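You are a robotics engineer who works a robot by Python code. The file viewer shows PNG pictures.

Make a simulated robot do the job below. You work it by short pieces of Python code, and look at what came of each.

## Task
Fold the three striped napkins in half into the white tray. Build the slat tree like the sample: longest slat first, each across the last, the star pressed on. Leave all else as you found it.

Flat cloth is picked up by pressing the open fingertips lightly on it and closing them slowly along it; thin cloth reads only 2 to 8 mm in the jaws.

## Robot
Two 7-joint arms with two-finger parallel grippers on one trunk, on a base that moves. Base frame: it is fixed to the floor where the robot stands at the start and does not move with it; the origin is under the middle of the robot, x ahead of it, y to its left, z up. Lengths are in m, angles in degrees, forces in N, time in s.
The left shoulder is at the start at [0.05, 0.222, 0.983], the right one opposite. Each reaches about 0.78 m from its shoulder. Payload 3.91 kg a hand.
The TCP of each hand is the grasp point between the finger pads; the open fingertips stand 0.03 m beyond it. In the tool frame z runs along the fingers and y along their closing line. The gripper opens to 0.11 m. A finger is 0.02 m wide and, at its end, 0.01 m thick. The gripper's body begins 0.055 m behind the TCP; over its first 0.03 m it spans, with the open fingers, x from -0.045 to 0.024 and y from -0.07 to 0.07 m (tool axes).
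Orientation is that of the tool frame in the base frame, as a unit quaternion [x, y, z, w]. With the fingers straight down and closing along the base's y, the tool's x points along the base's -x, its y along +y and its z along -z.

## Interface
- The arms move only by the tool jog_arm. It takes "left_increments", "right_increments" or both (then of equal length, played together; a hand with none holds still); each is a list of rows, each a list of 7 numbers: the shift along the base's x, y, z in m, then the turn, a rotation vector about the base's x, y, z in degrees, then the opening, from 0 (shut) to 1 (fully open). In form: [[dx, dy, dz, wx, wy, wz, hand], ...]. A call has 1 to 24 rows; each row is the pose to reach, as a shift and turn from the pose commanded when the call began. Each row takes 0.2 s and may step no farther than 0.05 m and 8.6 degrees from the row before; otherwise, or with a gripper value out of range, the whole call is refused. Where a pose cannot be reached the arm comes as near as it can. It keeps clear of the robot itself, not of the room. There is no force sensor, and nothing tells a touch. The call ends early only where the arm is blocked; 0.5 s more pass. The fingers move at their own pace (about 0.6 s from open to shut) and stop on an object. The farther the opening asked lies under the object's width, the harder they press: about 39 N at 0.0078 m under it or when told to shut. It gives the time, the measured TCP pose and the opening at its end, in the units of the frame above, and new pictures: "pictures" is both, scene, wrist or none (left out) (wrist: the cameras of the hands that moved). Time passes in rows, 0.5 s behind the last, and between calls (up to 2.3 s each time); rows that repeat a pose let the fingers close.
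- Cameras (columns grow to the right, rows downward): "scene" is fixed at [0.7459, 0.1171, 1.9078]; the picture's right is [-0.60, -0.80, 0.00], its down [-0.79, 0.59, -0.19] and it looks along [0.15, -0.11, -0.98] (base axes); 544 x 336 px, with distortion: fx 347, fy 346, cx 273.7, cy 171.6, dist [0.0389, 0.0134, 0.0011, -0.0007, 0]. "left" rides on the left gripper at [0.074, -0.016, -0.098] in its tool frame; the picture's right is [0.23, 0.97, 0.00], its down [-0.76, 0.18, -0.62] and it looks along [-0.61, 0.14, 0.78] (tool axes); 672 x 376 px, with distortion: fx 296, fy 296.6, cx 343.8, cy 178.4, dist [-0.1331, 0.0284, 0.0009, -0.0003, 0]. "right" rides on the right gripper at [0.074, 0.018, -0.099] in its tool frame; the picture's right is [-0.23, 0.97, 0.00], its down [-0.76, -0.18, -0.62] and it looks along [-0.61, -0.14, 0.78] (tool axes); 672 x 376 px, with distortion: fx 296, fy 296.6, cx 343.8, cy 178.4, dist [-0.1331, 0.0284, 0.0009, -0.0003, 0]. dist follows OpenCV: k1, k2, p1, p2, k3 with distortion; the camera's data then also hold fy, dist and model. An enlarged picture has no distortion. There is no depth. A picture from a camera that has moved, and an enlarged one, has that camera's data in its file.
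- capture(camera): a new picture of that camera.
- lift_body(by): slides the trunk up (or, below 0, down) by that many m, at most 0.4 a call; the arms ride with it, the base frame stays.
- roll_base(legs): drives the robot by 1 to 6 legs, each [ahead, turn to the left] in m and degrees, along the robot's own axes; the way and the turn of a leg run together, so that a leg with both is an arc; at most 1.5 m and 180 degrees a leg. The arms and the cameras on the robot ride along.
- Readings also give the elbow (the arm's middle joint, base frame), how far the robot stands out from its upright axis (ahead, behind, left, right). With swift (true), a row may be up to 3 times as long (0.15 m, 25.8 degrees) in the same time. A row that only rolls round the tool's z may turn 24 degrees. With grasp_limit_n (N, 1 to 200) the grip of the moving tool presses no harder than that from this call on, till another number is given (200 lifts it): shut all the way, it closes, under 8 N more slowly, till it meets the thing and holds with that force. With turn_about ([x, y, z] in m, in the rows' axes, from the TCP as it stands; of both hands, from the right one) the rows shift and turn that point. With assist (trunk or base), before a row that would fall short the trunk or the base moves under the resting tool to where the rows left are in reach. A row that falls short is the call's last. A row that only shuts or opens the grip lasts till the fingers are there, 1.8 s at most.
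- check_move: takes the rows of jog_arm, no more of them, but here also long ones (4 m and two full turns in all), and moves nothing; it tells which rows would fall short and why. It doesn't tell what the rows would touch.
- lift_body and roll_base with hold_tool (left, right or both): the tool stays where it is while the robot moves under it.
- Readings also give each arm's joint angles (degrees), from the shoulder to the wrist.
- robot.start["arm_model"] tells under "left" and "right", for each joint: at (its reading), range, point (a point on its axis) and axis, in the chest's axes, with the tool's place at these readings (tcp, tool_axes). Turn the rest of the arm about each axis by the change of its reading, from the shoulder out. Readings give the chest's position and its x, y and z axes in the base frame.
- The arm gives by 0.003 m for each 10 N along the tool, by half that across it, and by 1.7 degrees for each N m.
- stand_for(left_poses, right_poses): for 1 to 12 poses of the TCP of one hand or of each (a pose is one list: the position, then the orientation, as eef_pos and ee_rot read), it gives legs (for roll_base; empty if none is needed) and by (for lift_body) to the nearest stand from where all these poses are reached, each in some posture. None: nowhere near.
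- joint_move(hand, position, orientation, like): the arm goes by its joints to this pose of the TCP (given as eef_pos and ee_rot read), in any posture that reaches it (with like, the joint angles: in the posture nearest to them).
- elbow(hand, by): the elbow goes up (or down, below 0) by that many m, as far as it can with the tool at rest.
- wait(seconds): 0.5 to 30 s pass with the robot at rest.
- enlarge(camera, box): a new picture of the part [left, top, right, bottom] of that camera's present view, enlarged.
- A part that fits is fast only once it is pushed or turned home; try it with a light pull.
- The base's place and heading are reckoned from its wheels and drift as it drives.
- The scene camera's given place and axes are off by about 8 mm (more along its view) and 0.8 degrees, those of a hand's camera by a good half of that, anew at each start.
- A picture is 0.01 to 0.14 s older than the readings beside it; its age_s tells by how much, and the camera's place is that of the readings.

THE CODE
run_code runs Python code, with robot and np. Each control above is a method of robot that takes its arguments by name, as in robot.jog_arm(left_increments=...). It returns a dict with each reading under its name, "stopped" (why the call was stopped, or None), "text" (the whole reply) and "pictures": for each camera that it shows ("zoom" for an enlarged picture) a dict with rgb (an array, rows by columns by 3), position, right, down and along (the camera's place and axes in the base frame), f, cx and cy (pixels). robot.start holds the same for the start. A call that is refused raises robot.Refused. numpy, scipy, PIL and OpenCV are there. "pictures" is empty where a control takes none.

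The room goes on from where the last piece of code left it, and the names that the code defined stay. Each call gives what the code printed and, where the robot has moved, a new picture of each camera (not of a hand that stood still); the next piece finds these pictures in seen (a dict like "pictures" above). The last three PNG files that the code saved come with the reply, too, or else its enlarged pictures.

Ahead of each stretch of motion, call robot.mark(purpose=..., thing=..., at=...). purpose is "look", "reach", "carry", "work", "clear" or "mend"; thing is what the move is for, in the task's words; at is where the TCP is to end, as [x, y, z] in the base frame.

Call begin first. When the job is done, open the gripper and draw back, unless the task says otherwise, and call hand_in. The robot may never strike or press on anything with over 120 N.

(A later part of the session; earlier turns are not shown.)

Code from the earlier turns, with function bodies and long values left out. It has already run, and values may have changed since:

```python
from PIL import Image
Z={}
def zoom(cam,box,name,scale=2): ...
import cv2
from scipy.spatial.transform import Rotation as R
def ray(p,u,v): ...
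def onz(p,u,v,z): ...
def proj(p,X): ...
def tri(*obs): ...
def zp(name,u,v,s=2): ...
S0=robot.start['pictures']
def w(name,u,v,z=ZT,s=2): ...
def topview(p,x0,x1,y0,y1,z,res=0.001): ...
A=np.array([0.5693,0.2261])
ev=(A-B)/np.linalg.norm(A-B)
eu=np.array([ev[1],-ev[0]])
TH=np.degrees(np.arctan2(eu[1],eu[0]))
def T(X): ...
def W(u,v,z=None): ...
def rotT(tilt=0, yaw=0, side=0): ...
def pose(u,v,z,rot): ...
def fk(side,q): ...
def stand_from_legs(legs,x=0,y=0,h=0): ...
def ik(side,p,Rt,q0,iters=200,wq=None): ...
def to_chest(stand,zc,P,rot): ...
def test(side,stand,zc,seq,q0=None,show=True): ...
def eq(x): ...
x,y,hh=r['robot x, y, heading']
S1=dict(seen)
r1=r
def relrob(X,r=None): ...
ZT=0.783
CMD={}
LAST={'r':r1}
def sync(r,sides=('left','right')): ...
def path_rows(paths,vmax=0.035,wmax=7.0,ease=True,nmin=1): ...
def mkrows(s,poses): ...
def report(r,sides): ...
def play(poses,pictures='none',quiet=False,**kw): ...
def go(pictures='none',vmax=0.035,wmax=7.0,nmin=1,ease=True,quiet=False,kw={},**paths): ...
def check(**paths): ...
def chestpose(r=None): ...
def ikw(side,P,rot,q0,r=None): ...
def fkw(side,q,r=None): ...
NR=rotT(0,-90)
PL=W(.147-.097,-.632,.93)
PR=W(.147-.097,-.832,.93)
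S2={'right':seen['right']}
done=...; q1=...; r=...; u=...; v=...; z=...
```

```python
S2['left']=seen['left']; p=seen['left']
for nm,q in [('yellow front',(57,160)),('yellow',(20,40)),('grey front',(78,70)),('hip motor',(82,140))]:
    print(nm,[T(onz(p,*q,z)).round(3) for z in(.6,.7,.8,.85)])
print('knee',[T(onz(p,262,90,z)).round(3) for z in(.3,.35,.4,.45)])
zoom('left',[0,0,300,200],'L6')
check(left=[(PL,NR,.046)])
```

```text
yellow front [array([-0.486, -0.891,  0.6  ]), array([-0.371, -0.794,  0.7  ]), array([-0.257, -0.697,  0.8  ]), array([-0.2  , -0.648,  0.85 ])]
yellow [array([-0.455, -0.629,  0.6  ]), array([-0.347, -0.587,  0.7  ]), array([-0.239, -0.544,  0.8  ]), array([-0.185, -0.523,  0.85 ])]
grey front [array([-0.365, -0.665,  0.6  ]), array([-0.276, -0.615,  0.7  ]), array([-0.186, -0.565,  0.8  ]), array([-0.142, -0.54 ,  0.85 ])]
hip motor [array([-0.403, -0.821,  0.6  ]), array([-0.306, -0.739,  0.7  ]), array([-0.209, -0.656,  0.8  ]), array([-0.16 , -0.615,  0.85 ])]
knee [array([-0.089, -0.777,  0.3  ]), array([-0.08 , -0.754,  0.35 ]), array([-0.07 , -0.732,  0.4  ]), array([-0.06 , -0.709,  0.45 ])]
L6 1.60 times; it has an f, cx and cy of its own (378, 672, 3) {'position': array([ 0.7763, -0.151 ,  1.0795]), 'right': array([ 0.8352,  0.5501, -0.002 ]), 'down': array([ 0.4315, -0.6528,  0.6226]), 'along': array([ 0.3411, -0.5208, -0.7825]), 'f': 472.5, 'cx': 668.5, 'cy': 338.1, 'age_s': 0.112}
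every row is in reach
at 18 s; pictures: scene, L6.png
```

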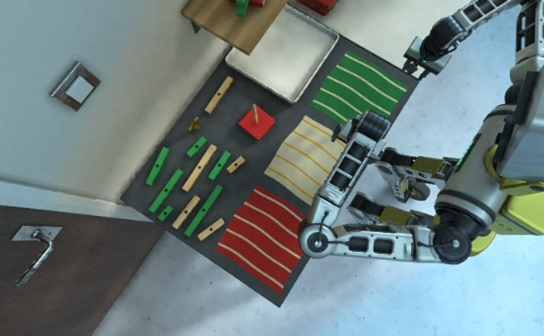

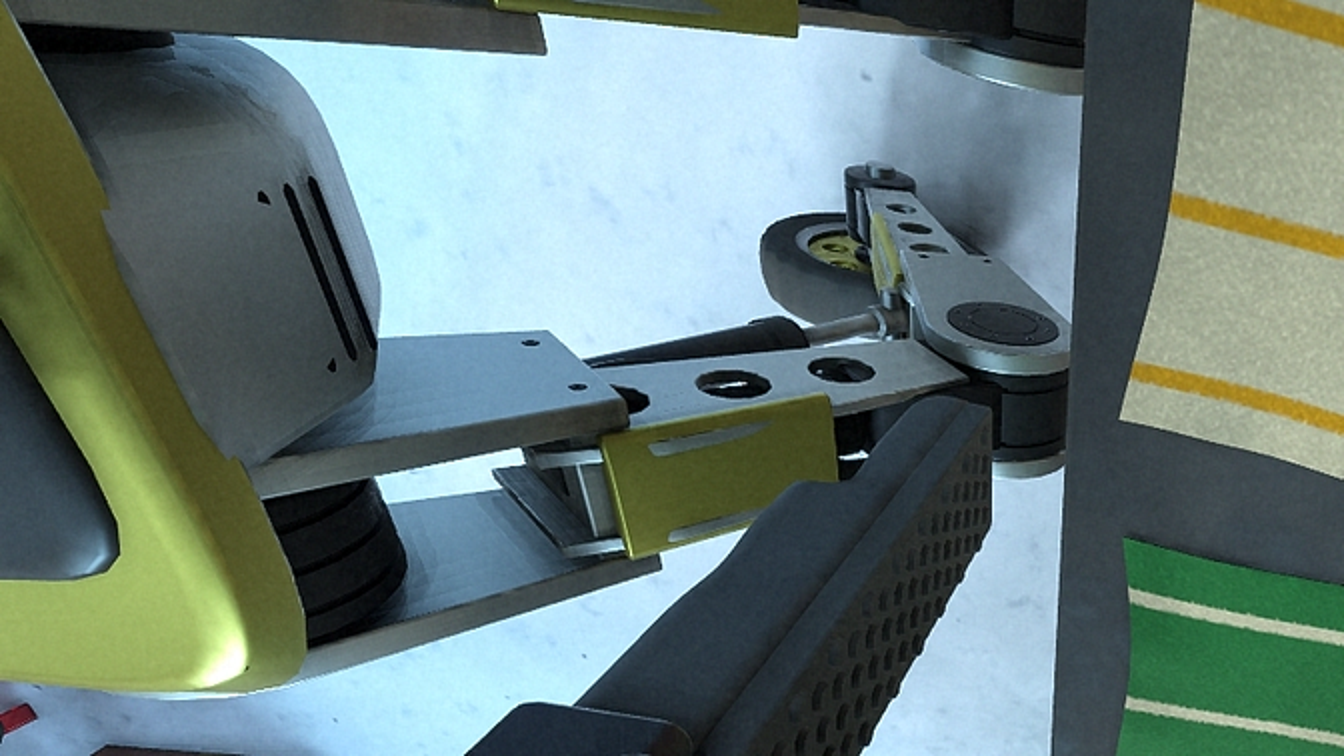

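```python
robot.mark(purpose='reach',thing='green striped napkin',at=list(W(.147,-.632,.81)))
r=robot.roll_base(legs=[[0.095,1.3]]); sync(r)
x,y,hh=r['robot x, y, heading']; print(T([x,y]),hh-TH,r['stopped']); report(r,['left','right'])
S3={c:robot.capture(camera=c)['pictures'][c] for c in('left','right')}
r=go(left=[(W(.147,-.632,.92),NR,.046)],right=[(W(.147,-.832,.92),NR,.046)])
```

```text
[-0.1653 -0.6014] 0.19952515372125035 None
left T [ 0.1733 -0.4926  0.98  ] err mm [0. 0. 0.] deg [0. 0. 0.] open 0.11 q [88.5, 35.3, -70.1, 120.8, 99.0, -106.9, -2.4] elbow [ 0.136 -0.22   1.083]
right T [ 0.1514 -0.8251  0.93  ] err mm [0. 0. 0.] deg [0. 0. 0.] open 0.046 q [96.6, 65.8, -88.5, 133.6, -82.9, 93.5, -23.1] elbow [ 0.027 -1.085  1.1  ]
t 18.9 stopped None chest [0.6226, -0.3948, 1.0831]
left T [ 0.147  -0.6322  0.9196] err mm [ 0.1 -0.2 -0.4] deg [0.3 0.1 0.2] open 0.046 q [90.4, 9.3, -85.3, 110.2, 92.0, -94.7, 10.7] elbow [ 0.18  -0.347  1.087]
right T [ 0.1467 -0.8319  0.9201] err mm [-0.3  0.   0.1] deg [ 0.  -0.2  0.2] open 0.046 q [95.2, 67.9, -89.3, 134.9, -84.8, 92.5, -22.6] elbow [ 0.018 -1.09   1.096]
t 20.6 stopped None chest [0.6227, -0.3946, 1.0834]
at 21 s; pictures: scene, right, left
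```

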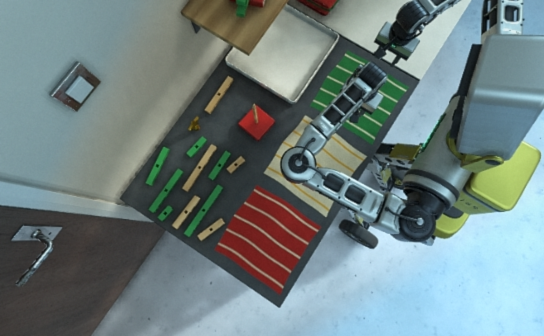

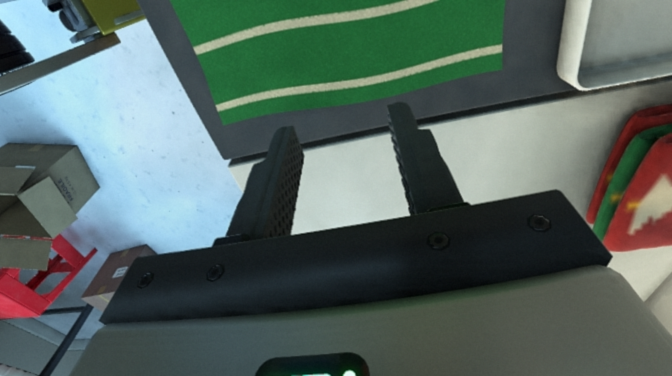

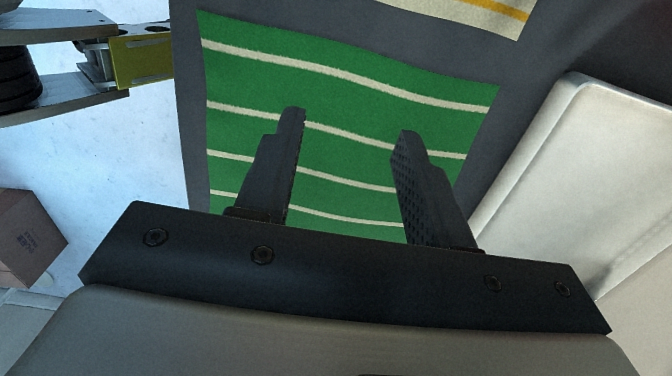

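```python
S4=dict(seen); r4=LAST['r']
zoom('left',[260,85,450,185],'Lf')
zoom('right',[250,85,440,185],'Rf')
def toolpts(p,r,side,pts):
    P=np.array(r[side+'_eef_pos']); Rm=R.from_quat(r[side+'_ee_rot'])
    return [((proj(p,P+Rm.apply(q))+.5)*2-.5).round(1) for q in pts]
for nm,side in(('Lf','left'),('Rf','right')):
    print(nm,toolpts(Z[nm],r4,side,[(x,y,.03) for y in(-.023,.023) for x in(.01,-.01)]))
for nm,side,rr in(('L2','left',robot.start),('L5','left',r1),('R2','right',robot.start),('R0','right',robot.start),('R3','right',robot.start)):
    print(nm,toolpts(Z[nm],rr,side,[(x,y,.03) for y in(-.055,.055) for x in(.01,-.01)]))
```

```text
Lf 3.44 times; it has an f, cx and cy of its own (378, 672, 3) {'position': array([ 0.8841, -0.2526,  1.0194]), 'right': array([0.8332, 0.553 , 0.0037]), 'down': array([ 0.4319, -0.6549,  0.6201]), 'along': array([ 0.3454, -0.5152, -0.7844]), 'f': 1017.0, 'cx': 294.9, 'cy': 342.7, 'age_s': 0.093}
Rf 3.44 times; it has an f, cx and cy of its own (378, 672, 3) {'position': array([ 0.9864, -0.4268,  1.0184]), 'right': array([0.9919, 0.1269, 0.0038]), 'down': array([ 0.0968, -0.7755,  0.6238]), 'along': array([ 0.0821, -0.6184, -0.7815]), 'f': 1017.6, 'cx': 331.4, 'cy': 342.1, 'age_s': 0.098}
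Lf [array([296.2, 211.4]), array([259.2, 453.6]), array([933.2, 345.1]), array([848.8, 566.9])]
Rf [array([303. , 357.5]), array([389.9, 579.1]), array([942.1, 221.1]), array([981.3, 463.3])]
L2 [array([345.8, 251.8]), array([347.8, 430.6]), array([1407.9,  477.1]), array([1330.2,  622. ])]
L5 [array([-271.7,  413.2]), array([-270.5,  532.4]), array([436.7, 562.4]), array([385.1, 659.3])]
R2 [array([-687.5,  814.4]), array([-596.8,  978.6]), array([510.4, 559.2]), array([510.8, 762.4])]
R0 [array([-803.8,  221.6]), array([-735.5,  345.4]), array([98.9, 29.3]), array([ 99.2, 182.5])]
R3 [array([292.4, 129.7]), array([387.4, 301.7]), array([1547.1, -137.6]), array([1547.5,   75.2])]
at 21 s; pictures: Lf.png, Rf.png
```

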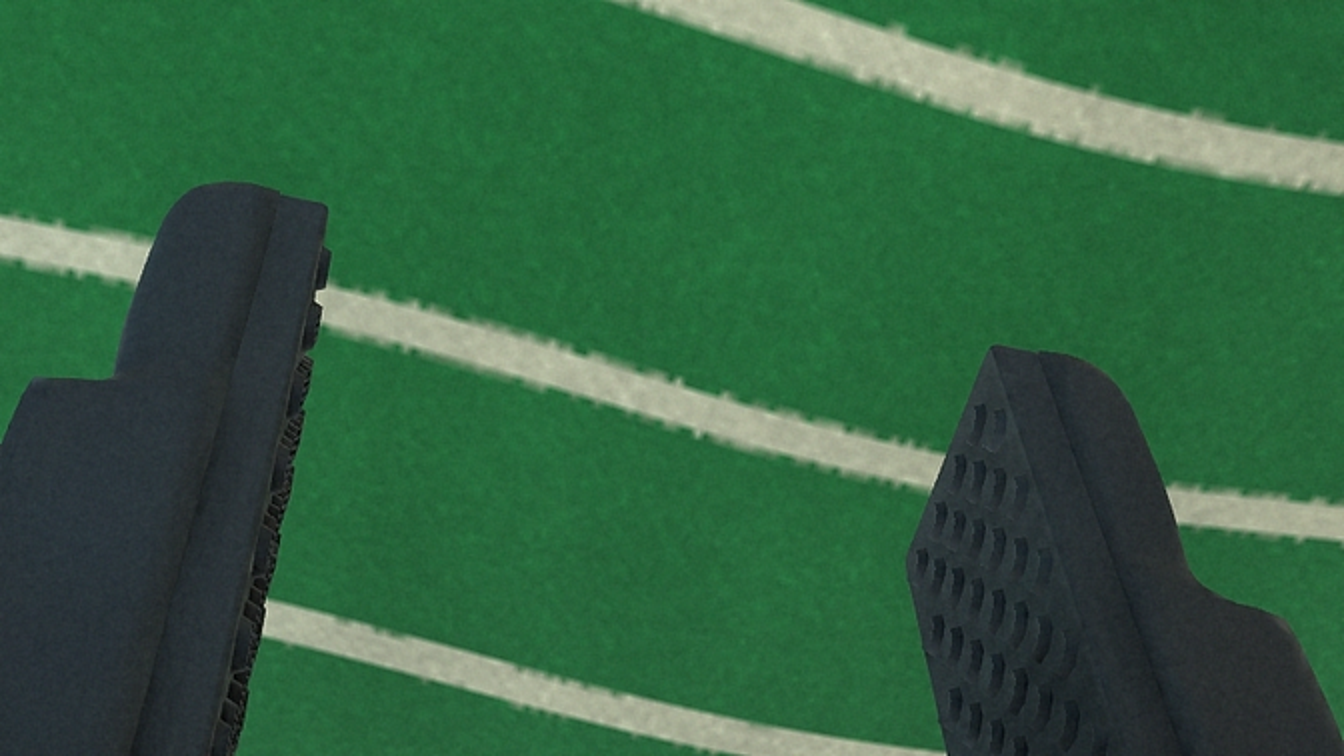

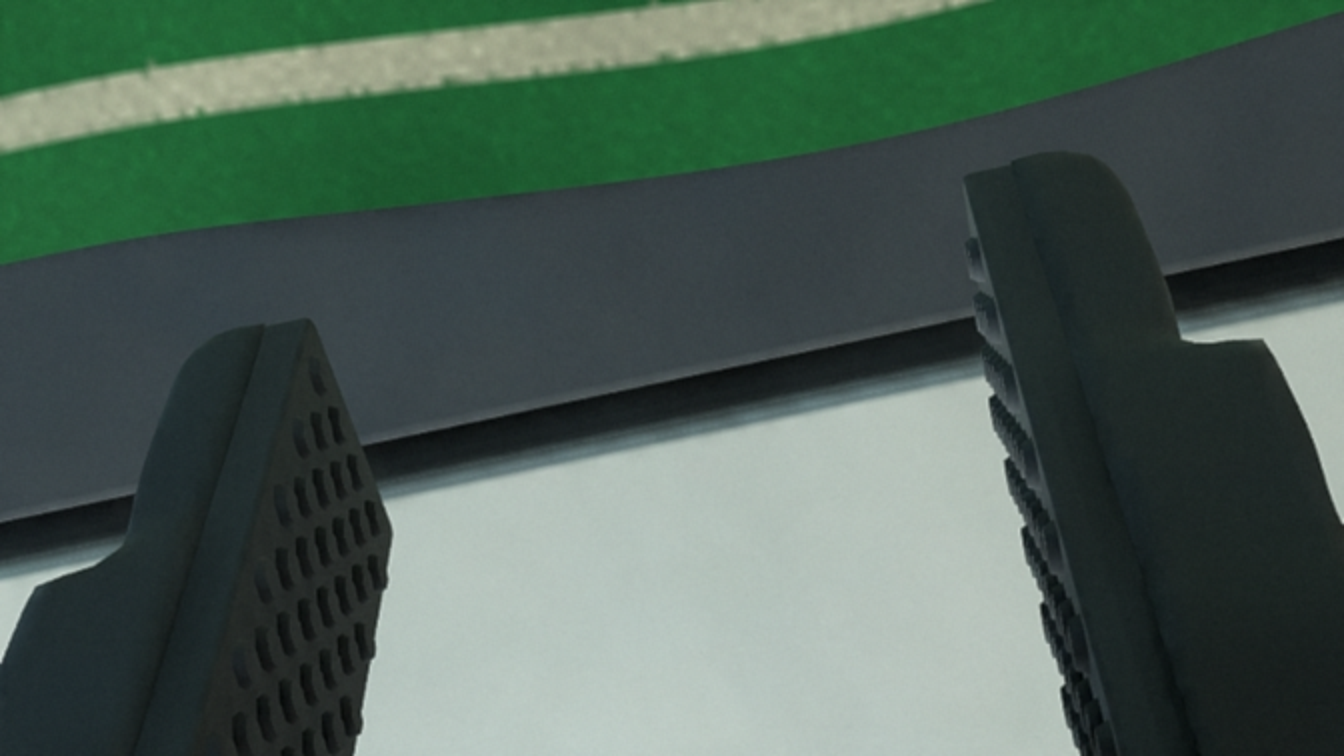

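```python
def camR(p): return np.array([p['right'],p['down'],p['along']]).T
def camintool(p,r,side):
    Rm=R.from_quat(r[side+'_ee_rot']); return Rm.inv().apply(p['position']-np.array(r[side+'_eef_pos'])),(Rm.inv()*R.from_matrix(camR(p)))
for side in('left','right'):
    for p,rr in((S0[side],robot.start),(S1[side],r1),(S4[side],r4)):
        t,q=camintool(p,rr,side); print(side,t,q.as_rotvec(degrees=True))
ims=[]
def topT(p,u0,u1,v0,v1,z,res=0.0005,interp=cv2.INTER_CUBIC):
    us=np.arange(u1,u0,-res); vs=np.arange(v1,v0,-res)
    U,V=np.meshgrid(us,vs,indexing='ij')
    XY=A+U[...,None]*eu+V[...,None]*ev
    P=np.concatenate([XY,np.full(U.shape+(1,),z)],-1)-p['position']
    d=P@p['along']; x=P@p['right']/d; y=P@p['down']/d; r2=x*x+y*y
    if 'dist' in p:
        k1,k2,p1,p2,k3=p['dist']; s=1+k1*r2+k2*r2**2+k3*r2**3
        x,y=x*s+2*p1*x*y+p2*(r2+2*x*x), y*s+p1*(r2+2*y*y)+2*p2*x*y
    uu=p['f']*x+p['cx']; vv=p.get('fy',p['f'])*y+p['cy']
    uu[(d<0)|(r2>3)]=-10
    return cv2.remap(p['rgb'],uu.astype('f4'),vv.astype('f4'),interp)
PIC=[('left',1,S1['left']),('left',1,S2['left']),('left',2,S3['left']),('left',2,S4['left']),('right',1,S1['right']),('right',1,S2['right']),('right',2,S3['right']),('right',2,S4['right'])]
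ims=[topT(p,-0.03,0.36,-0.92,-0.28,ZT,0.0016) for _,_,p in PIC]
Image.fromarray(np.vstack([np.hstack(ims[:4]),np.hstack(ims[4:])])).save('tops.png')
```

```text
left [ 0.0752 -0.0159 -0.099 ] [-32.5501 -25.9307  73.7026]
left [ 0.0755 -0.016  -0.0996] [-32.4598 -25.8433  73.7968]
left [ 0.0746 -0.0175 -0.0994] [-32.6139 -25.8087  73.8585]
right [ 0.0733  0.0189 -0.0983] [-27.4864 -34.65    98.7443]
right [ 0.0728  0.0189 -0.0983] [-27.4605 -34.6632  98.7644]
right [ 0.0747  0.0185 -0.0983] [-27.4703 -34.5798  98.8515]
code26:19: RuntimeWarning: overflow encountered in cast
  return cv2.remap(p['rgb'],uu.astype('f4'),vv.astype('f4'),interp)
at 21 s; pictures: tops.png
```

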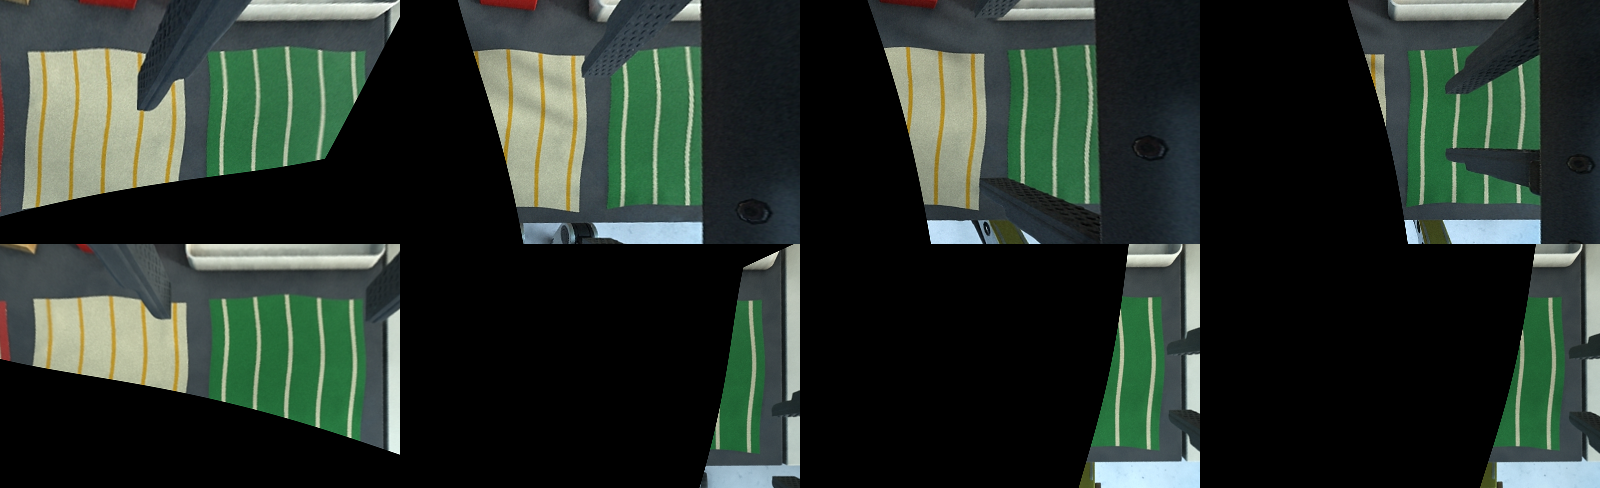

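```python
import warnings; warnings.filterwarnings('ignore')
from scipy.optimize import least_squares
RES=0.0005; U0,U1,V0,V1=-0.03,0.33,-0.92,0.0
tops=[topT(p,U0,U1,V0,V1,ZT,RES).astype('f4') for _,_,p in PIC]
ref=np.maximum.reduce([topT(Z[n],U0,U1,V0,V1,ZT,RES) for n in('nap1','nap2')]).astype('f4')
# candidate features: corners found in each view
def px2T(c,r_): return U1-r_*RES,V1-c*RES
feats=[]
for t in [ref]:
    g=cv2.GaussianBlur(cv2.cvtColor(t.astype('u1'),cv2.COLOR_RGB2GRAY),(0,0),3)
    cs=cv2.goodFeaturesToTrack(g,200,0.02,30,blockSize=15)[:,0]
    for c,r_ in cs:
        u,v=px2T(c,r_)
        if (0.008<u<0.032 or 0.255<u<0.285) and -0.86<v<-0.025: feats.append((int(c),int(r_)))
print(len(feats))
def match(a,b,H,S):
    m=cv2.matchTemplate(b,a,cv2.TM_CCOEFF_NORMED); _,sc,_,(x,y)=cv2.minMaxLoc(m)
    if not(0<x<m.shape[1]-1 and 0<y<m.shape[0]-1): return None,0
    dx=(m[y,x-1]-m[y,x+1])/(2*(m[y,x-1]-2*m[y,x]+m[y,x+1])); dy=(m[y-1,x]-m[y+1,x])/(2*(m[y-1,x]-2*m[y,x]+m[y+1,x]))
    return np.array([x+dx-S,y+dy-S]),sc
OBS=[]; F0=[]
H,S=20,26
for (c,r_) in feats:
    a=ref[r_-H:r_+H+1,c-H:c+H+1]; got=[]
    for i,t in enumerate(tops):
        d,sc=match(a,t[r_-H-S:r_+H+S+1,c-H-S:c+H+S+1],H,S)
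        if sc>0.86:
            cc,rr=int(round(c+d[0])),int(round(r_+d[1]))
            if t[rr-H-2:rr+H+3,cc-H-2:cc+H+3].sum(-1).min()>20: got.append((sc,i,cc,rr))
    if len(got)<2: continue
    got.sort(reverse=True); _,i0,c0,r0=got[0]; a=tops[i0][r0-H:r0+H+1,c0-H:c0+H+1]; ob=[]
    for sc,i,cc,rr in got:
        d,sc=match(a,tops[i][rr-H-4:rr+H+5,cc-H-4:cc+H+5],H,4)
        if sc>0.93: ob.append((i,proj(PIC[i][2],W(*px2T(cc+d[0],rr+d[1]),ZT))))
    if len(ob)>=2:
        for i,q in ob: OBS.append((len(F0),i,q))
        F0.append(px2T(c0,r0))
print(len(F0),len(OBS),np.bincount([o[1] for o in OBS]))
FING={'left':[('Lf',328,205,.01,-.023),('Lf',993,346,.01,.023),('Lf',906,563,-.01,.023),('L2',382,250,.01,-.055),('L2',381,425,-.01,-.055),('L5',472,565,.01,.055),('L5',422,657,-.01,.055),('L4',1019,433,.01,-.055),('L4',1020,558,-.01,-.055),('L6',991,406,.01,-.055),('L6',991,526,-.01,-.055)],
'right':[('Rf',310,318,.01,-.023),('Rf',393,533,-.01,-.023),('Rf',963,175,.01,.023),('R2',526,543,.01,.055),('R0',110,17,.01,.055),('R0',110,167,-.01,.055),('R3',315,115,.01,-.055),('R3',402,273,-.01,-.055)]}
NOM={'left':(np.array([.074,-.016,-.098]),R.from_rotvec([-32.54,-25.86,73.79],degrees=True)),'right':(np.array([.074,.018,-.099]),R.from_rotvec([-27.47,-34.63,98.79],degrees=True))}
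def corr(p,x):
    Rc=camR(p); Rn=Rc@R.from_rotvec(x[3:6],degrees=True).as_matrix(); q=dict(p)
    q['position']=p['position']+Rc@(x[:3]/1000); q['right'],q['down'],q['along']=Rn.T; return q
def fingres(side,x,dy,dx):
    t,q=NOM[side]; out=[]
    for nm,u,v,fx,fy in FING[side]:
        p=dict(Z[nm]); p['position']=t; p['right'],p['down'],p['along']=q.as_matrix().T
        e=proj(corr(p,x),[fx-np.sign(fx)*dx/1000,fy+np.sign(fy)*dy/1000,.03])-np.array(zp(nm,u,v)[1:])
        out+=list(e*296/p['f'])
    return np.array(out)
def resid(x):
    cal={'left':x[0:6],'right':x[6:12]}; z=x[12]/1000+ZT; b=x[13:16]; F=x[18:].reshape(-1,2)/1000
    cp=[corr(p,cal[s]) for s,_,p in PIC]; out=[]
    for j,i,q in OBS:
        f=F[j]
        if PIC[i][1]==1: f=f+b[:2]/1000+np.radians(b[2])*np.array([-(f[1]+.6),f[0]+.2])
        out+=list((proj(cp[i],W(f[0],f[1],z))-q)/0.4)
    for s in cal: out+=list(fingres(s,cal[s],x[16],x[17])/0.4)+list(cal[s][:3]/2.7)+list(cal[s][3:]/0.3)
    return np.r_[out,b/[10,10,1],x[16]-.8,x[17]]
s=least_squares(resid,np.r_[np.zeros(18),np.array(F0).ravel()*1000],loss='soft_l1')
cov=np.linalg.inv(s.jac.T@s.jac); print(s.x[:18].round(2)); print(np.sqrt(np.diag(cov))[:18].round(2)); print('rms',np.sqrt(np.mean(s.fun[:2*len(OBS)]**2))*.4)
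print(fingres('left',s.x[:6],*s.x[16:18]).round(2),fingres('right',s.x[6:12],*s.x[16:18]).round(2))
BA=s.x.copy()
```

```text
33
21 57 [10 12  9  7 11  2  3  3]
[-5.79  1.19  0.66  0.5   0.45  0.24 -1.18  2.48 -1.53  0.05  0.25  0.05 -2.98 -2.21 -0.31 -0.02  0.63  0.39]
[0.19 0.2  0.57 0.08 0.06 0.05 0.22 0.23 0.56 0.08 0.07 0.06 0.84 0.27 0.42 0.06 0.17 0.09]
rms 0.25690822231124705
[ 0.69  0.84 -0.04  0.51 -0.02  0.53 -0.11 -0.24 -0.25  0.01  0.82 -1.27 -0.1  -0.29 -0.91 -1.   -1.56 -1.27  0.31  0.77 -0.04  0.13] [ 0.44  0.06  0.21 -0.07 -0.08  0.56 -0.15 -0.12  0.01 -0.09 -0.19 -1.09 -0.14 -0.37  0.1   0.81]
at 21 s; pictures: none, as the robot has not moved
```

```python
CAL={'left':BA[0:6].copy(),'right':BA[6:12].copy()}; ZT=0.780
from PIL import ImageDraw
def grid(im,u0,u1,v0,v1,res,step=0.05,col=(255,0,255)):
    im=Image.fromarray(im.astype('u1')); d=ImageDraw.Draw(im)
    for u in np.arange(np.ceil(u0/step)*step,u1,step):
        for v in np.arange(np.ceil(v0/step)*step,v1,step):
            x,y=(v1-v)/res,(u1-u)/res; d.line([x-4,y,x+4,y],fill=col); d.line([x,y-4,x,y+4],fill=col)
        d.text((2,(u1-u)/res-5),'%.2f'%u,fill=(255,255,0))
    for v in np.arange(np.ceil(v0/step)*step,v1,step): d.text(((v1-v)/res-15,2),'%.2f'%v,fill=(255,255,0))
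    return im
a=topT(corr(S4['left'],CAL['left']),-0.02,0.5,-0.92,-0.54,ZT,0.0006); b=topT(corr(S4['right'],CAL['right']),-0.02,0.5,-0.92,-0.54,ZT,0.0006)
Image.fromarray(np.hstack([np.array(grid(t,-0.02,0.5,-0.92,-0.54,0.0006)) for t in(a,b)])).save('tops.png')
def edges(t,maskf,u1,v1,res,vs):
    m=maskf(t.astype(int)); out=[]
    for v in vs:
        c=int(round((v1-v)/res)); rr=np.where(m[:,c])[0]
        out.append((v,round(u1-rr.max()*res,4),round(u1-rr.min()*res,4),round(u1-(rr.max()+rr.min())/2*res,4)))
    return out
gm=lambda t:(t[...,1]>t[...,0]+30)&(t[...,1]>t[...,2]+20)
print(edges(a,gm,.5,-.54,.0006,[-.616,-.645,-.66,-.70]),edges(b,gm,.5,-.54,.0006,[-.80,-.82,-.846]))
for t in(a,b):
    m=gm(t.astype(int)); rr=int((.5-.147)/.0006); cc=np.where(m[rr])[0]; print(-.54-cc.min()*.0006,-.54-cc.max()*.0006)
```

```text
[(-0.616, np.float64(0.026), np.float64(0.278), np.float64(0.152)), (-0.645, np.float64(0.0308), np.float64(0.2786), np.float64(0.1547)), (-0.66, np.float64(0.0326), np.float64(0.2792), np.float64(0.1559)), (-0.7, np.float64(0.032), np.float64(0.2828), np.float64(0.1574))] [(-0.8, np.float64(0.0338), np.float64(0.2414), np.float64(0.1376)), (-0.82, np.float64(0.032), np.float64(0.2774), np.float64(0.1547)), (-0.846, np.float64(0.0284), np.float64(0.2762), np.float64(0.1523))]
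-0.6132 -0.8238000000000001
-0.7806 -0.8652
at 21 s; pictures: tops.png
```

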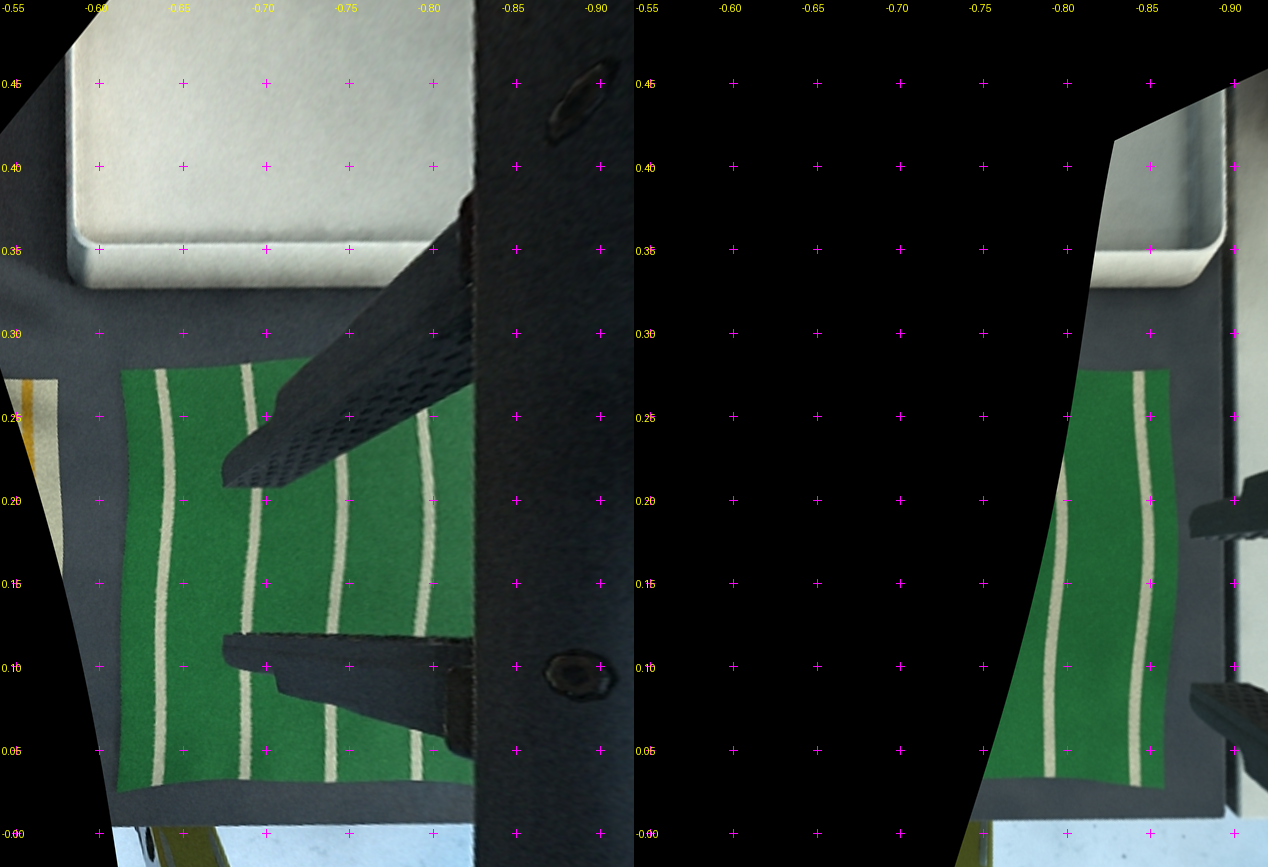

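```python
def savecams(name,keys=('left','right')):
    return {c:robot.capture(camera=c)['pictures'][c] for c in keys}
robot.mark(purpose='reach',thing='green striped napkin',at=list(W(.154,-.638,.808)))
r=go(left=[(W(.154,-.638,.822),NR,.046)],right=[(W(.154,-.842,.822),NR,.046)],vmax=.03)
r5=r
```

```text
left T [ 0.1535 -0.638   0.822 ] err mm [-0.5 -0.2  0. ] deg [0.3 0.1 0.1] open 0.046 q [81.7, 8.4, -96.0, 106.6, 80.1, -85.8, 8.7] elbow [ 0.177 -0.353  1.038]
right T [ 0.1544 -0.8423  0.8214] err mm [ 0.4 -0.1 -0.6] deg [ 0.  -0.2  0.2] open 0.046 q [81.5, 68.2, -97.2, 131.4, -102.6, 80.8, -25.4] elbow [ 0.015 -1.09   1.061]
t 21.9 stopped None chest [0.6228, -0.3947, 1.0831]
at 22 s; pictures: scene, right, left
```

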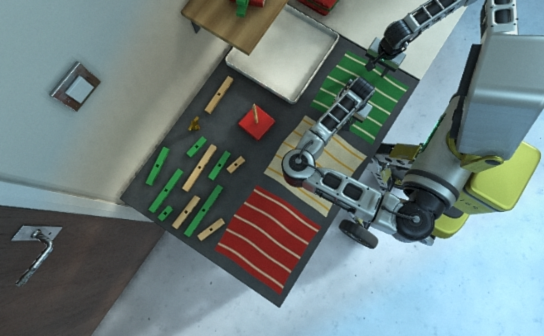

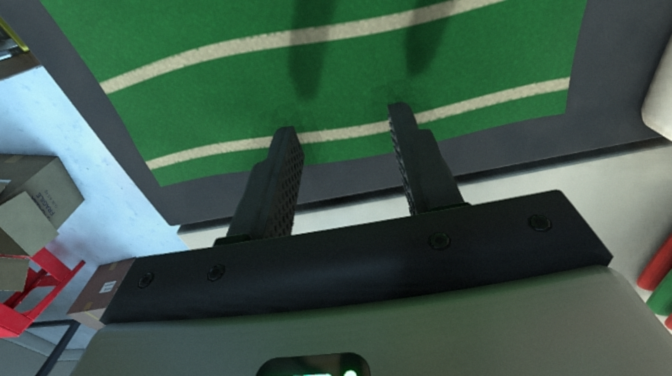

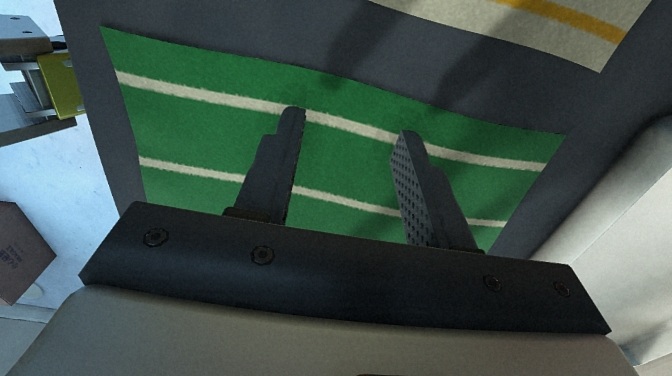

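```python
S5=dict(seen)
def addpic(side,bp,p):
    PIC.append((side,bp,p)); i=len(PIC)-1; n=0
    Fs=s.x[18:].reshape(-1,2)/1000
    cp=corr(p,CAL[side]); t=topT(cp,U0,U1,V0,V1,ZT,RES).astype('f4')
    for j,f in enumerate(Fs):
        c,r_=int(round((V1-f[1])/RES)),int(round((U1-f[0])/RES))
        if t[r_-H-4:r_+H+5,c-H-4:c+H+5].sum(-1).min()<20: continue
        best=None
        for jj,ii,q in OBS:
            if jj!=j or ii==i or PIC[ii][1]!=2 and best is not None: continue
            pc=corr(PIC[ii][2],CAL[PIC[ii][0]]); X=T(onz(pc,*q,ZT))
            a=topT(pc,X[0]-(H+.5)*RES,X[0]+H*RES,X[1]-(H+.5)*RES,X[1]+H*RES,ZT,RES).astype('f4')
            d,sc=match(a,t[r_-H-12:r_+H+13,c-H-12:c+H+13],H,12)
            if sc>0.9 and (best is None or sc>best[0]): best=(sc,d)
        if best: OBS.append((j,i,proj(cp,W(*px2T(c+best[1][0],r_+best[1][1]),ZT)))); n+=1; print(side,f,best[1]*RES*1000)
    return n
addpic('left',2,S5['left']); addpic('right',2,S5['right'])
x0=s.x.copy(); x0[12]=0
s=least_squares(resid,x0,loss='soft_l1')
cov=np.linalg.inv(s.jac.T@s.jac); print(s.x[:18].round(2)); print(np.sqrt(np.diag(cov))[:18].round(2)); print('rms',np.sqrt(np.mean(s.fun[:2*len(OBS)]**2))*.4)
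for side in('left','right'):
    t,q=camintool(S5[side],r5,side); print(side,t)
# simple check: napkin side length seen from the near picture
for side,a,b in(('left',(100,26),(567,135)),('right',(161,186),(566,115))):
    for S_,in((S5,),):
        p=corr(S_[side],s.x[:6] if side=='left' else s.x[6:12]); print(side,T(onz(p,*a,ZT)),T(onz(p,*b,ZT)))
```

```text
left [ 0.2806 -0.6868] [ 0.9331 -0.3403]
left [ 0.0348 -0.6856] [0.7849 1.0549]
left [ 0.2776 -0.6352] [ 0.8913 -0.0681]
left [ 0.031  -0.6327] [0.6979 0.6746]
left [ 0.27   -0.5716] [0.1642 0.0128]
left [ 0.2686 -0.5565] [-0.1658 -0.0275]
right [ 0.0354 -0.7891] [ 0.3343 -0.3304]
right [ 0.2754 -0.8425] [0.2546 0.4845]
right [ 0.0303 -0.8411] [ 0.2998 -0.1424]
[-5.64  1.06  0.33  0.44  0.4   0.25 -1.1   2.41 -2.05 -0.01  0.21  0.06  0.46 -2.06 -0.33 -0.02  0.75  0.36]
[0.17 0.17 0.46 0.05 0.06 0.05 0.2  0.2  0.48 0.07 0.06 0.06 0.52 0.23 0.41 0.06 0.14 0.09]
rms 0.3030092614975989
left [ 0.0747 -0.0176 -0.0994]
right [ 0.0747  0.0182 -0.0984]
left [ 0.0245 -0.6103  0.78  ] [ 0.2793 -0.6122  0.78  ]
right [ 0.0275 -0.8576  0.78  ] [ 0.2804 -0.8631  0.78  ]
at 22 s; pictures: none, as the robot has not moved
```

```python
CAL={'left':s.x[0:6].copy(),'right':s.x[6:12].copy()}
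def pinch(PLt,PRt,w0=.046,n=9):
    poses={}
    for side,P in(('left',PLt),('right',PRt)):
        p0=CMD[side][0]; q=CMD[side][1]
        L=[(p0+(P-p0)*f,q,w0) for f in(.55,.88,1,1)]
        L+=[(P,q,w0*(1-(i+1)/n)) for i in range(n)]+[(P,q,0)]
        poses[side]=L
    return play(poses)
robot.mark(purpose='work',thing='green striped napkin',at=list(W(.1535,-.638,.8075)))
r=pinch(W(.1535,-.638,.8075),W(.1535,-.842,.8088))
```

```text
left T [ 0.1537 -0.6384  0.8113] err mm [ 0.3 -0.3  3.8] deg [ 0.2 -0.1 -0.2] open 0.0019 q [80.5, 8.3, -97.0, 106.0, 78.5, -84.8, 8.3] elbow [ 0.176 -0.353  1.032]
right T [ 0.1539 -0.8412  0.8113] err mm [0.1 0.8 2.5] deg [-0.2 -0.1  0.1] open 0.0021 q [80.0, 67.4, -97.8, 130.7, -104.3, 80.0, -24.7] elbow [ 0.018 -1.089  1.057]
t 25.6 stopped None chest [0.6222, -0.3947, 1.0831]
at 26 s; pictures: scene, right, left
```

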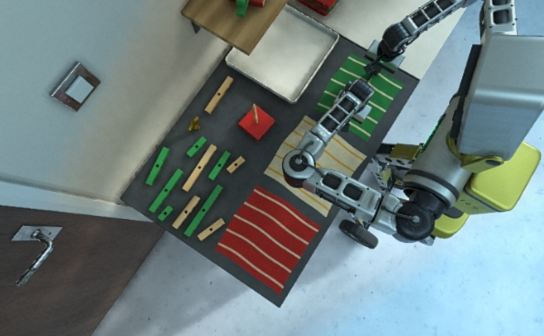

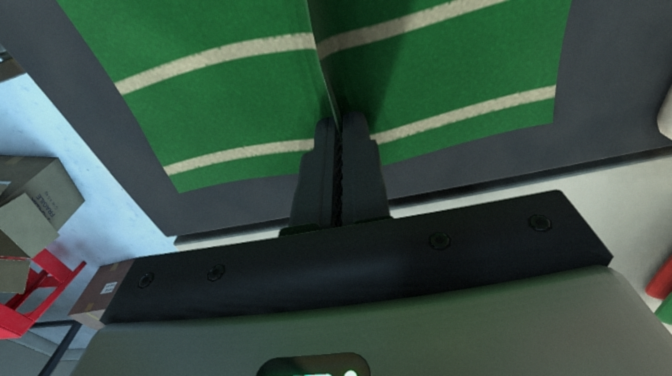

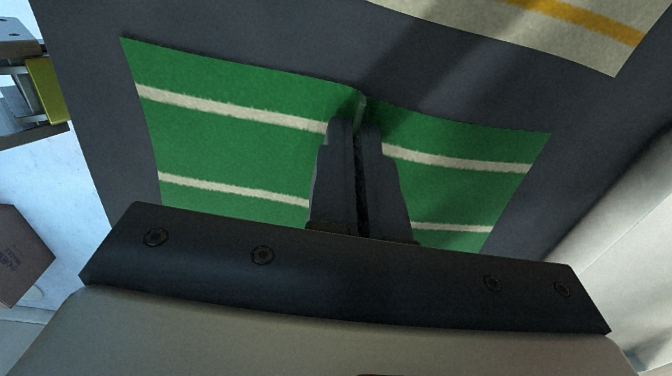

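```python
for side,a,b in(('left',(120,37),(552,133)),('right',(179,193),(553,123))):
    p=corr(seen[side],CAL[side]); print(side,T(onz(p,*a,ZT)),T(onz(p,*b,ZT)))
robot.mark(purpose='work',thing='green striped napkin',at=list(W(.20,-.634,.96)))
r=go(left=[(W(.1535,-.638,.87),NR,0),(W(.165,-.636,.93),rotT(5,-90),0),(W(.21,-.633,.96),rotT(18,-90),0)],
     right=[(W(.1535,-.842,.87),NR,0),(W(.165,-.840,.93),rotT(5,-90),0),(W(.21,-.837,.96),rotT(18,-90),0)],vmax=.022)
```

```text
left [ 0.042 -0.61   0.78 ] [ 0.2591 -0.6111  0.78  ]
right [ 0.045  -0.8581  0.78  ] [ 0.2652 -0.8595  0.78  ]
left T [ 0.2102 -0.6332  0.9607] err mm [ 0.2 -0.1  0.7] deg [ 0.2  0.1 -0.2] open 0.0019 q [97.6, 9.5, -85.7, 108.4, 81.0, -95.6, 7.5] elbow [ 0.177 -0.347  1.124]
right T [ 0.2093 -0.8375  0.9602] err mm [-0.4 -0.7  0.2] deg [-0.   0.2 -0. ] open 0.0021 q [97.3, 68.0, -84.5, 132.7, -95.7, 89.5, -25.0] elbow [ 0.016 -1.091  1.102]
t 28.7 stopped None chest [0.6228, -0.3947, 1.0835]
at 29 s; pictures: scene, right, left
```

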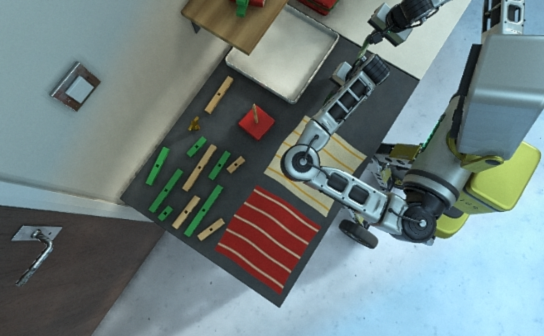

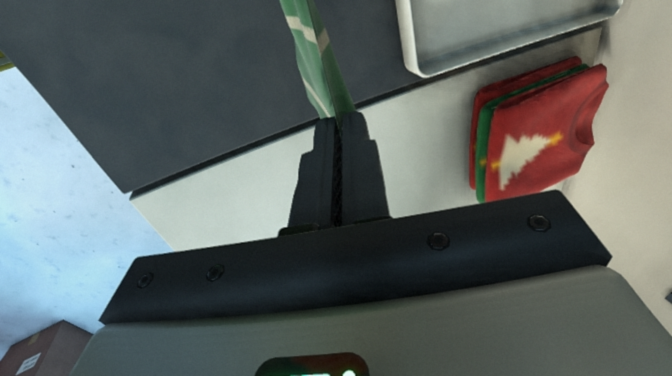

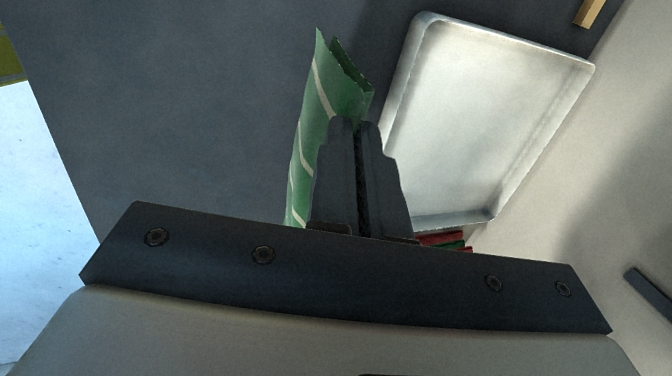

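```python
def tip(u,v,z,tilt,o=0):
    q=rotT(tilt,-90); return (W(u,v,z)-q.apply([0,0,.03]),q,o)
def both(seq,vl,vr,o=0): return dict(left=[tip(u,vl,z,t,o) for u,z,t in seq],right=[tip(u,vr,z,t,o) for u,z,t in seq])
VL,VR=-.6305,-.8345
carry=[(.30,.934,29),(.38,.931,39),(.46,.913,45),(.51,.899,45)]
lay=[(.497,.883,44),(.476,.868,42),(.452,.848,39),(.425,.823,36),(.405,.805,34),(.395,.797,33)]
c=check(**both(carry+lay,VL,VR))
if 'every row' in c['text']:
    robot.mark(purpose='carry',thing='green striped napkin',at=list(tip(.395,VL,.797,33)[0]))
    r=go(**both(carry,VL,VR),vmax=.025)
```

```text
every row is in reach
left T [ 0.4887 -0.63    0.9208] err mm [-0.3  0.5  0.6] deg [0.1 0.1 0.2] open 0.0021 q [90.4, -1.2, -97.3, 56.2, 52.6, -63.1, -20.6] elbow [ 0.18  -0.403  1.083]
right T [ 0.488  -0.8341  0.9199] err mm [-0.9  0.1 -0.3] deg [ 0.1 -0.   0. ] open 0.0021 q [86.5, 42.1, -90.1, 82.0, -126.1, 55.0, -38.0] elbow [ 0.121 -1.006  1.069]
t 32.0 stopped None chest [0.6227, -0.3947, 1.0833]
at 32 s; pictures: scene, right, left
```

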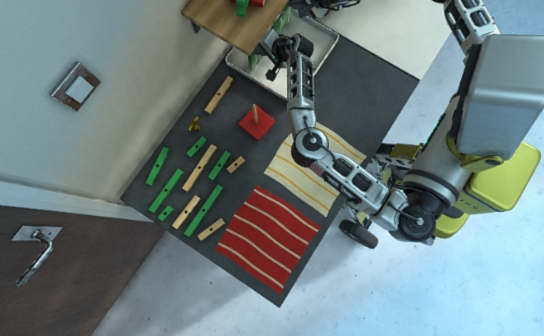

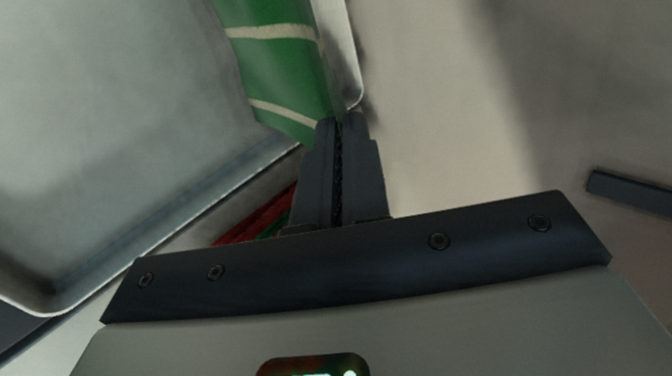

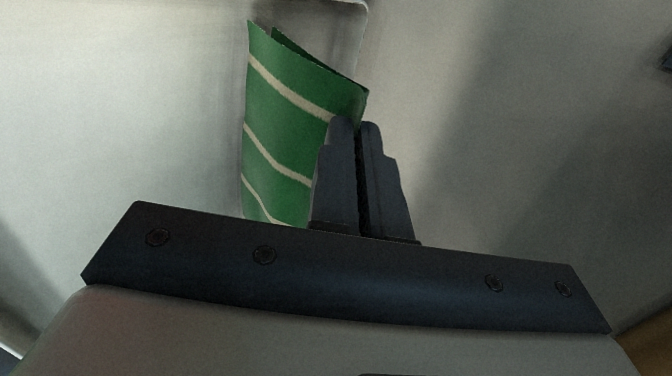

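```python
p=corr(seen['left'],CAL['left'])
print([T(onz(p,248,20,z)) for z in(.785,.795)],[T(onz(p,272,28,z)) for z in(.785,.795)])
p=corr(seen['right'],CAL['right']); print([T(onz(p,256,121,z)) for z in(.785,.795)])
robot.mark(purpose='work',thing='green striped napkin',at=list(tip(.395,VL,.797,33)[0]))
r=go(**both(lay,VL,VR),vmax=.014)
```

```text
[array([ 0.517 , -0.6036,  0.785 ]), array([ 0.511 , -0.6012,  0.795 ])] [array([ 0.5373, -0.6088,  0.785 ]), array([ 0.5302, -0.6062,  0.795 ])]
[array([ 0.5135, -0.8521,  0.785 ]), array([ 0.5096, -0.8479,  0.795 ])]
left T [ 0.3784 -0.6301  0.8221] err mm [-0.4  0.3 -0.1] deg [ 0.1 -0.  -0. ] open 0.0019 q [83.8, 5.7, -101.4, 79.3, 52.2, -70.7, -6.1] elbow [ 0.179 -0.366  1.047]
right T [ 0.3776 -0.8345  0.8221] err mm [-1.  -0.3 -0.1] deg [-0.   0.   0.2] open 0.0021 q [79.4, 51.8, -95.3, 101.6, -128.8, 59.6, -27.6] elbow [ 0.084 -1.043  1.044]
t 35.6 stopped None chest [0.6227, -0.3947, 1.0829]
at 36 s; pictures: scene, right, left
```

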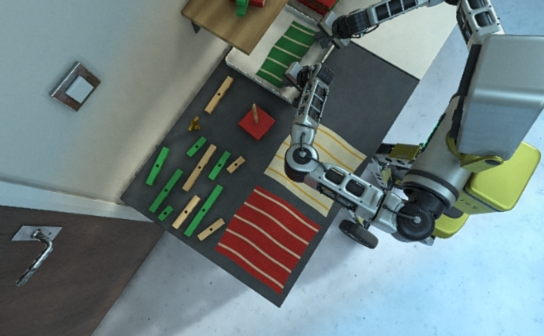

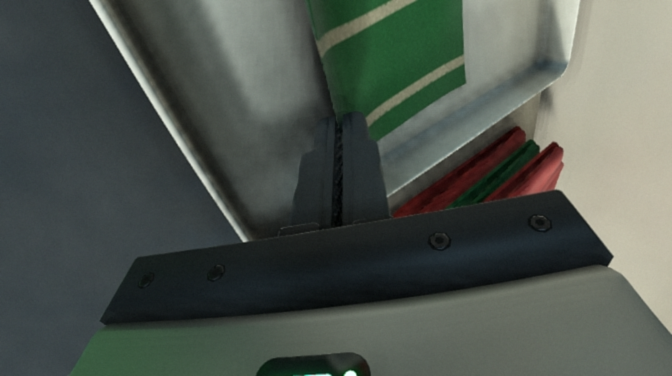

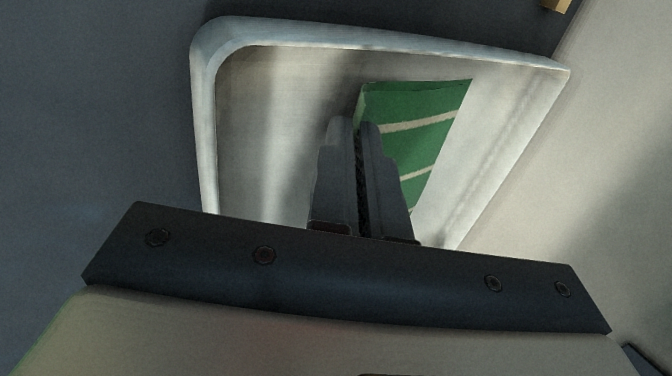

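```python
def release_and_go(u,z,t,vl,vr,nxt,name,nextname):
    a=np.radians(t)
    robot.mark(purpose='clear',thing=name,at=list(tip(u-.05*np.sin(a),vl,z+.05*np.cos(a),t)[0]))
    poses={}
    for side,v in(('left',vl),('right',vr)):
        poses[side]=[tip(u,v,z,t,.009),tip(u,v,z+.001,t,.017),tip(u,v,z+.001,t,.017)]+[tip(u-d*np.sin(a),v,z+.001+d*np.cos(a),t,o) for d,o in((.006,.017),(.016,.017),(.03,.017),(.05,.017))]
    play(poses,quiet=True)
    if nxt is None: return
    robot.mark(purpose='reach',thing=nextname,at=list(nxt['left'][-1][0]))
    return go(**nxt)
nxt=dict(left=[tip(.30,VL+.005,.875,20,.03),tip(.20,-.53,.885,6,.046),(W(.151,-.348,.89),NR,.046)],
         right=[tip(.30,VR+.005,.875,20,.03),tip(.20,-.734,.885,6,.046),(W(.151,-.552,.89),NR,.046)])
r=release_and_go(.395,.797,33,VL,VR,nxt,'green striped napkin','yellow striped napkin')
```

```text
left T [ 0.151  -0.3469  0.8901] err mm [-0.4  1.   0.1] deg [-0.3  0.  -0.2] open 0.046 q [86.9, 71.0, -87.3, 133.1, 89.2, -90.3, -28.5] elbow [-0.003 -0.102  1.078]
right T [ 0.1505 -0.5518  0.8902] err mm [-0.5  0.   0.2] deg [-0.3  0.   0.1] open 0.046 q [89.9, 7.3, -90.5, 107.5, -90.2, 89.7, 10.6] elbow [ 0.184 -0.838  1.083]
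t 40.5 stopped None chest [0.6226, -0.3944, 1.0833]
at 40 s; pictures: scene, right, left
```

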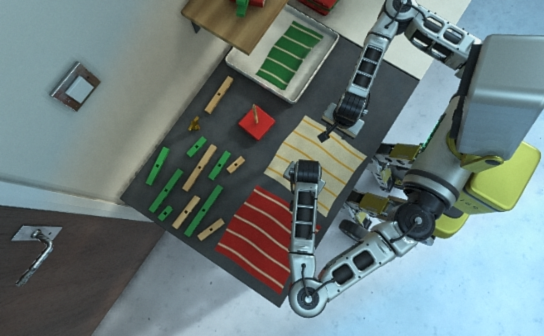

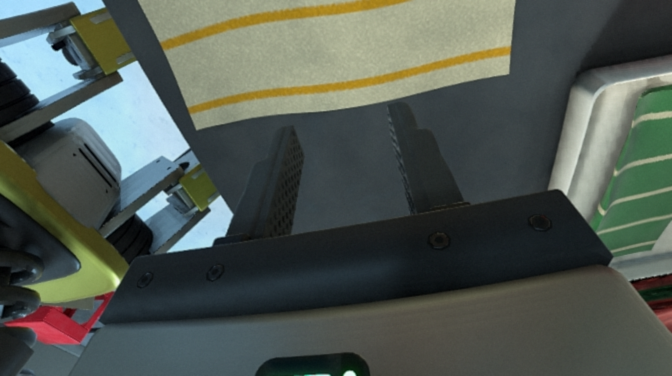

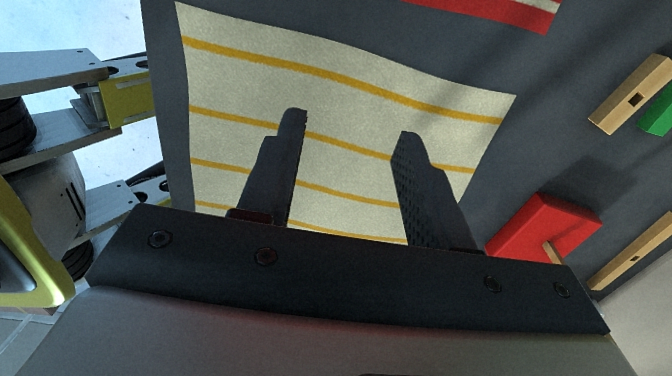

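```python
S6=dict(seen)
zoom('scene',[235,10,345,105],'tr1')
a=topT(corr(S6['left'],CAL['left']),-0.02,0.34,-0.62,-0.28,ZT,0.0006); b=topT(corr(S6['right'],CAL['right']),-0.02,0.34,-0.62,-0.28,ZT,0.0006)
Image.fromarray(np.hstack([np.array(grid(t,-0.02,0.34,-0.62,-0.28,0.0006)) for t in(a,b)])).save('tops.png')
for side,pts in(('left',[(176,2),(516,95),(183,38),(502,121)]),('right',[(196,130),(509,73),(190,110),(511,50)])):
    p=corr(S6[side],CAL[side]); print(side,[T(onz(p,*q,ZT))[:2] for q in pts])
c=topT(Z['tr1'],0.3,0.62,-0.9,-0.55,.785,0.0005); grid(c,0.3,0.62,-0.9,-0.55,0.0005).save('tr1top.png')
```

```text
tr1 3.53 times; it has an f, cx and cy of its own (333, 544, 3) {'position': array([0.7459, 0.1171, 1.9078]), 'right': array([-0.5966, -0.8025,  0.    ]), 'down': array([-0.7881,  0.5859, -0.189 ]), 'along': array([ 0.1516, -0.1127, -0.982 ]), 'f': 1226.3, 'cx': 214.5, 'cy': 568.4, 'age_s': 0.108}
left [array([ 0.027 , -0.3161]), array([ 0.2792, -0.325 ]), array([ 0.0307, -0.339 ]), array([ 0.2798, -0.3484])]
right [array([ 0.022 , -0.5641]), array([ 0.2736, -0.5729]), array([ 0.0265, -0.5464]), array([ 0.2739, -0.5555])]
at 40 s; pictures: tr1.png, tops.png, tr1top.png
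```

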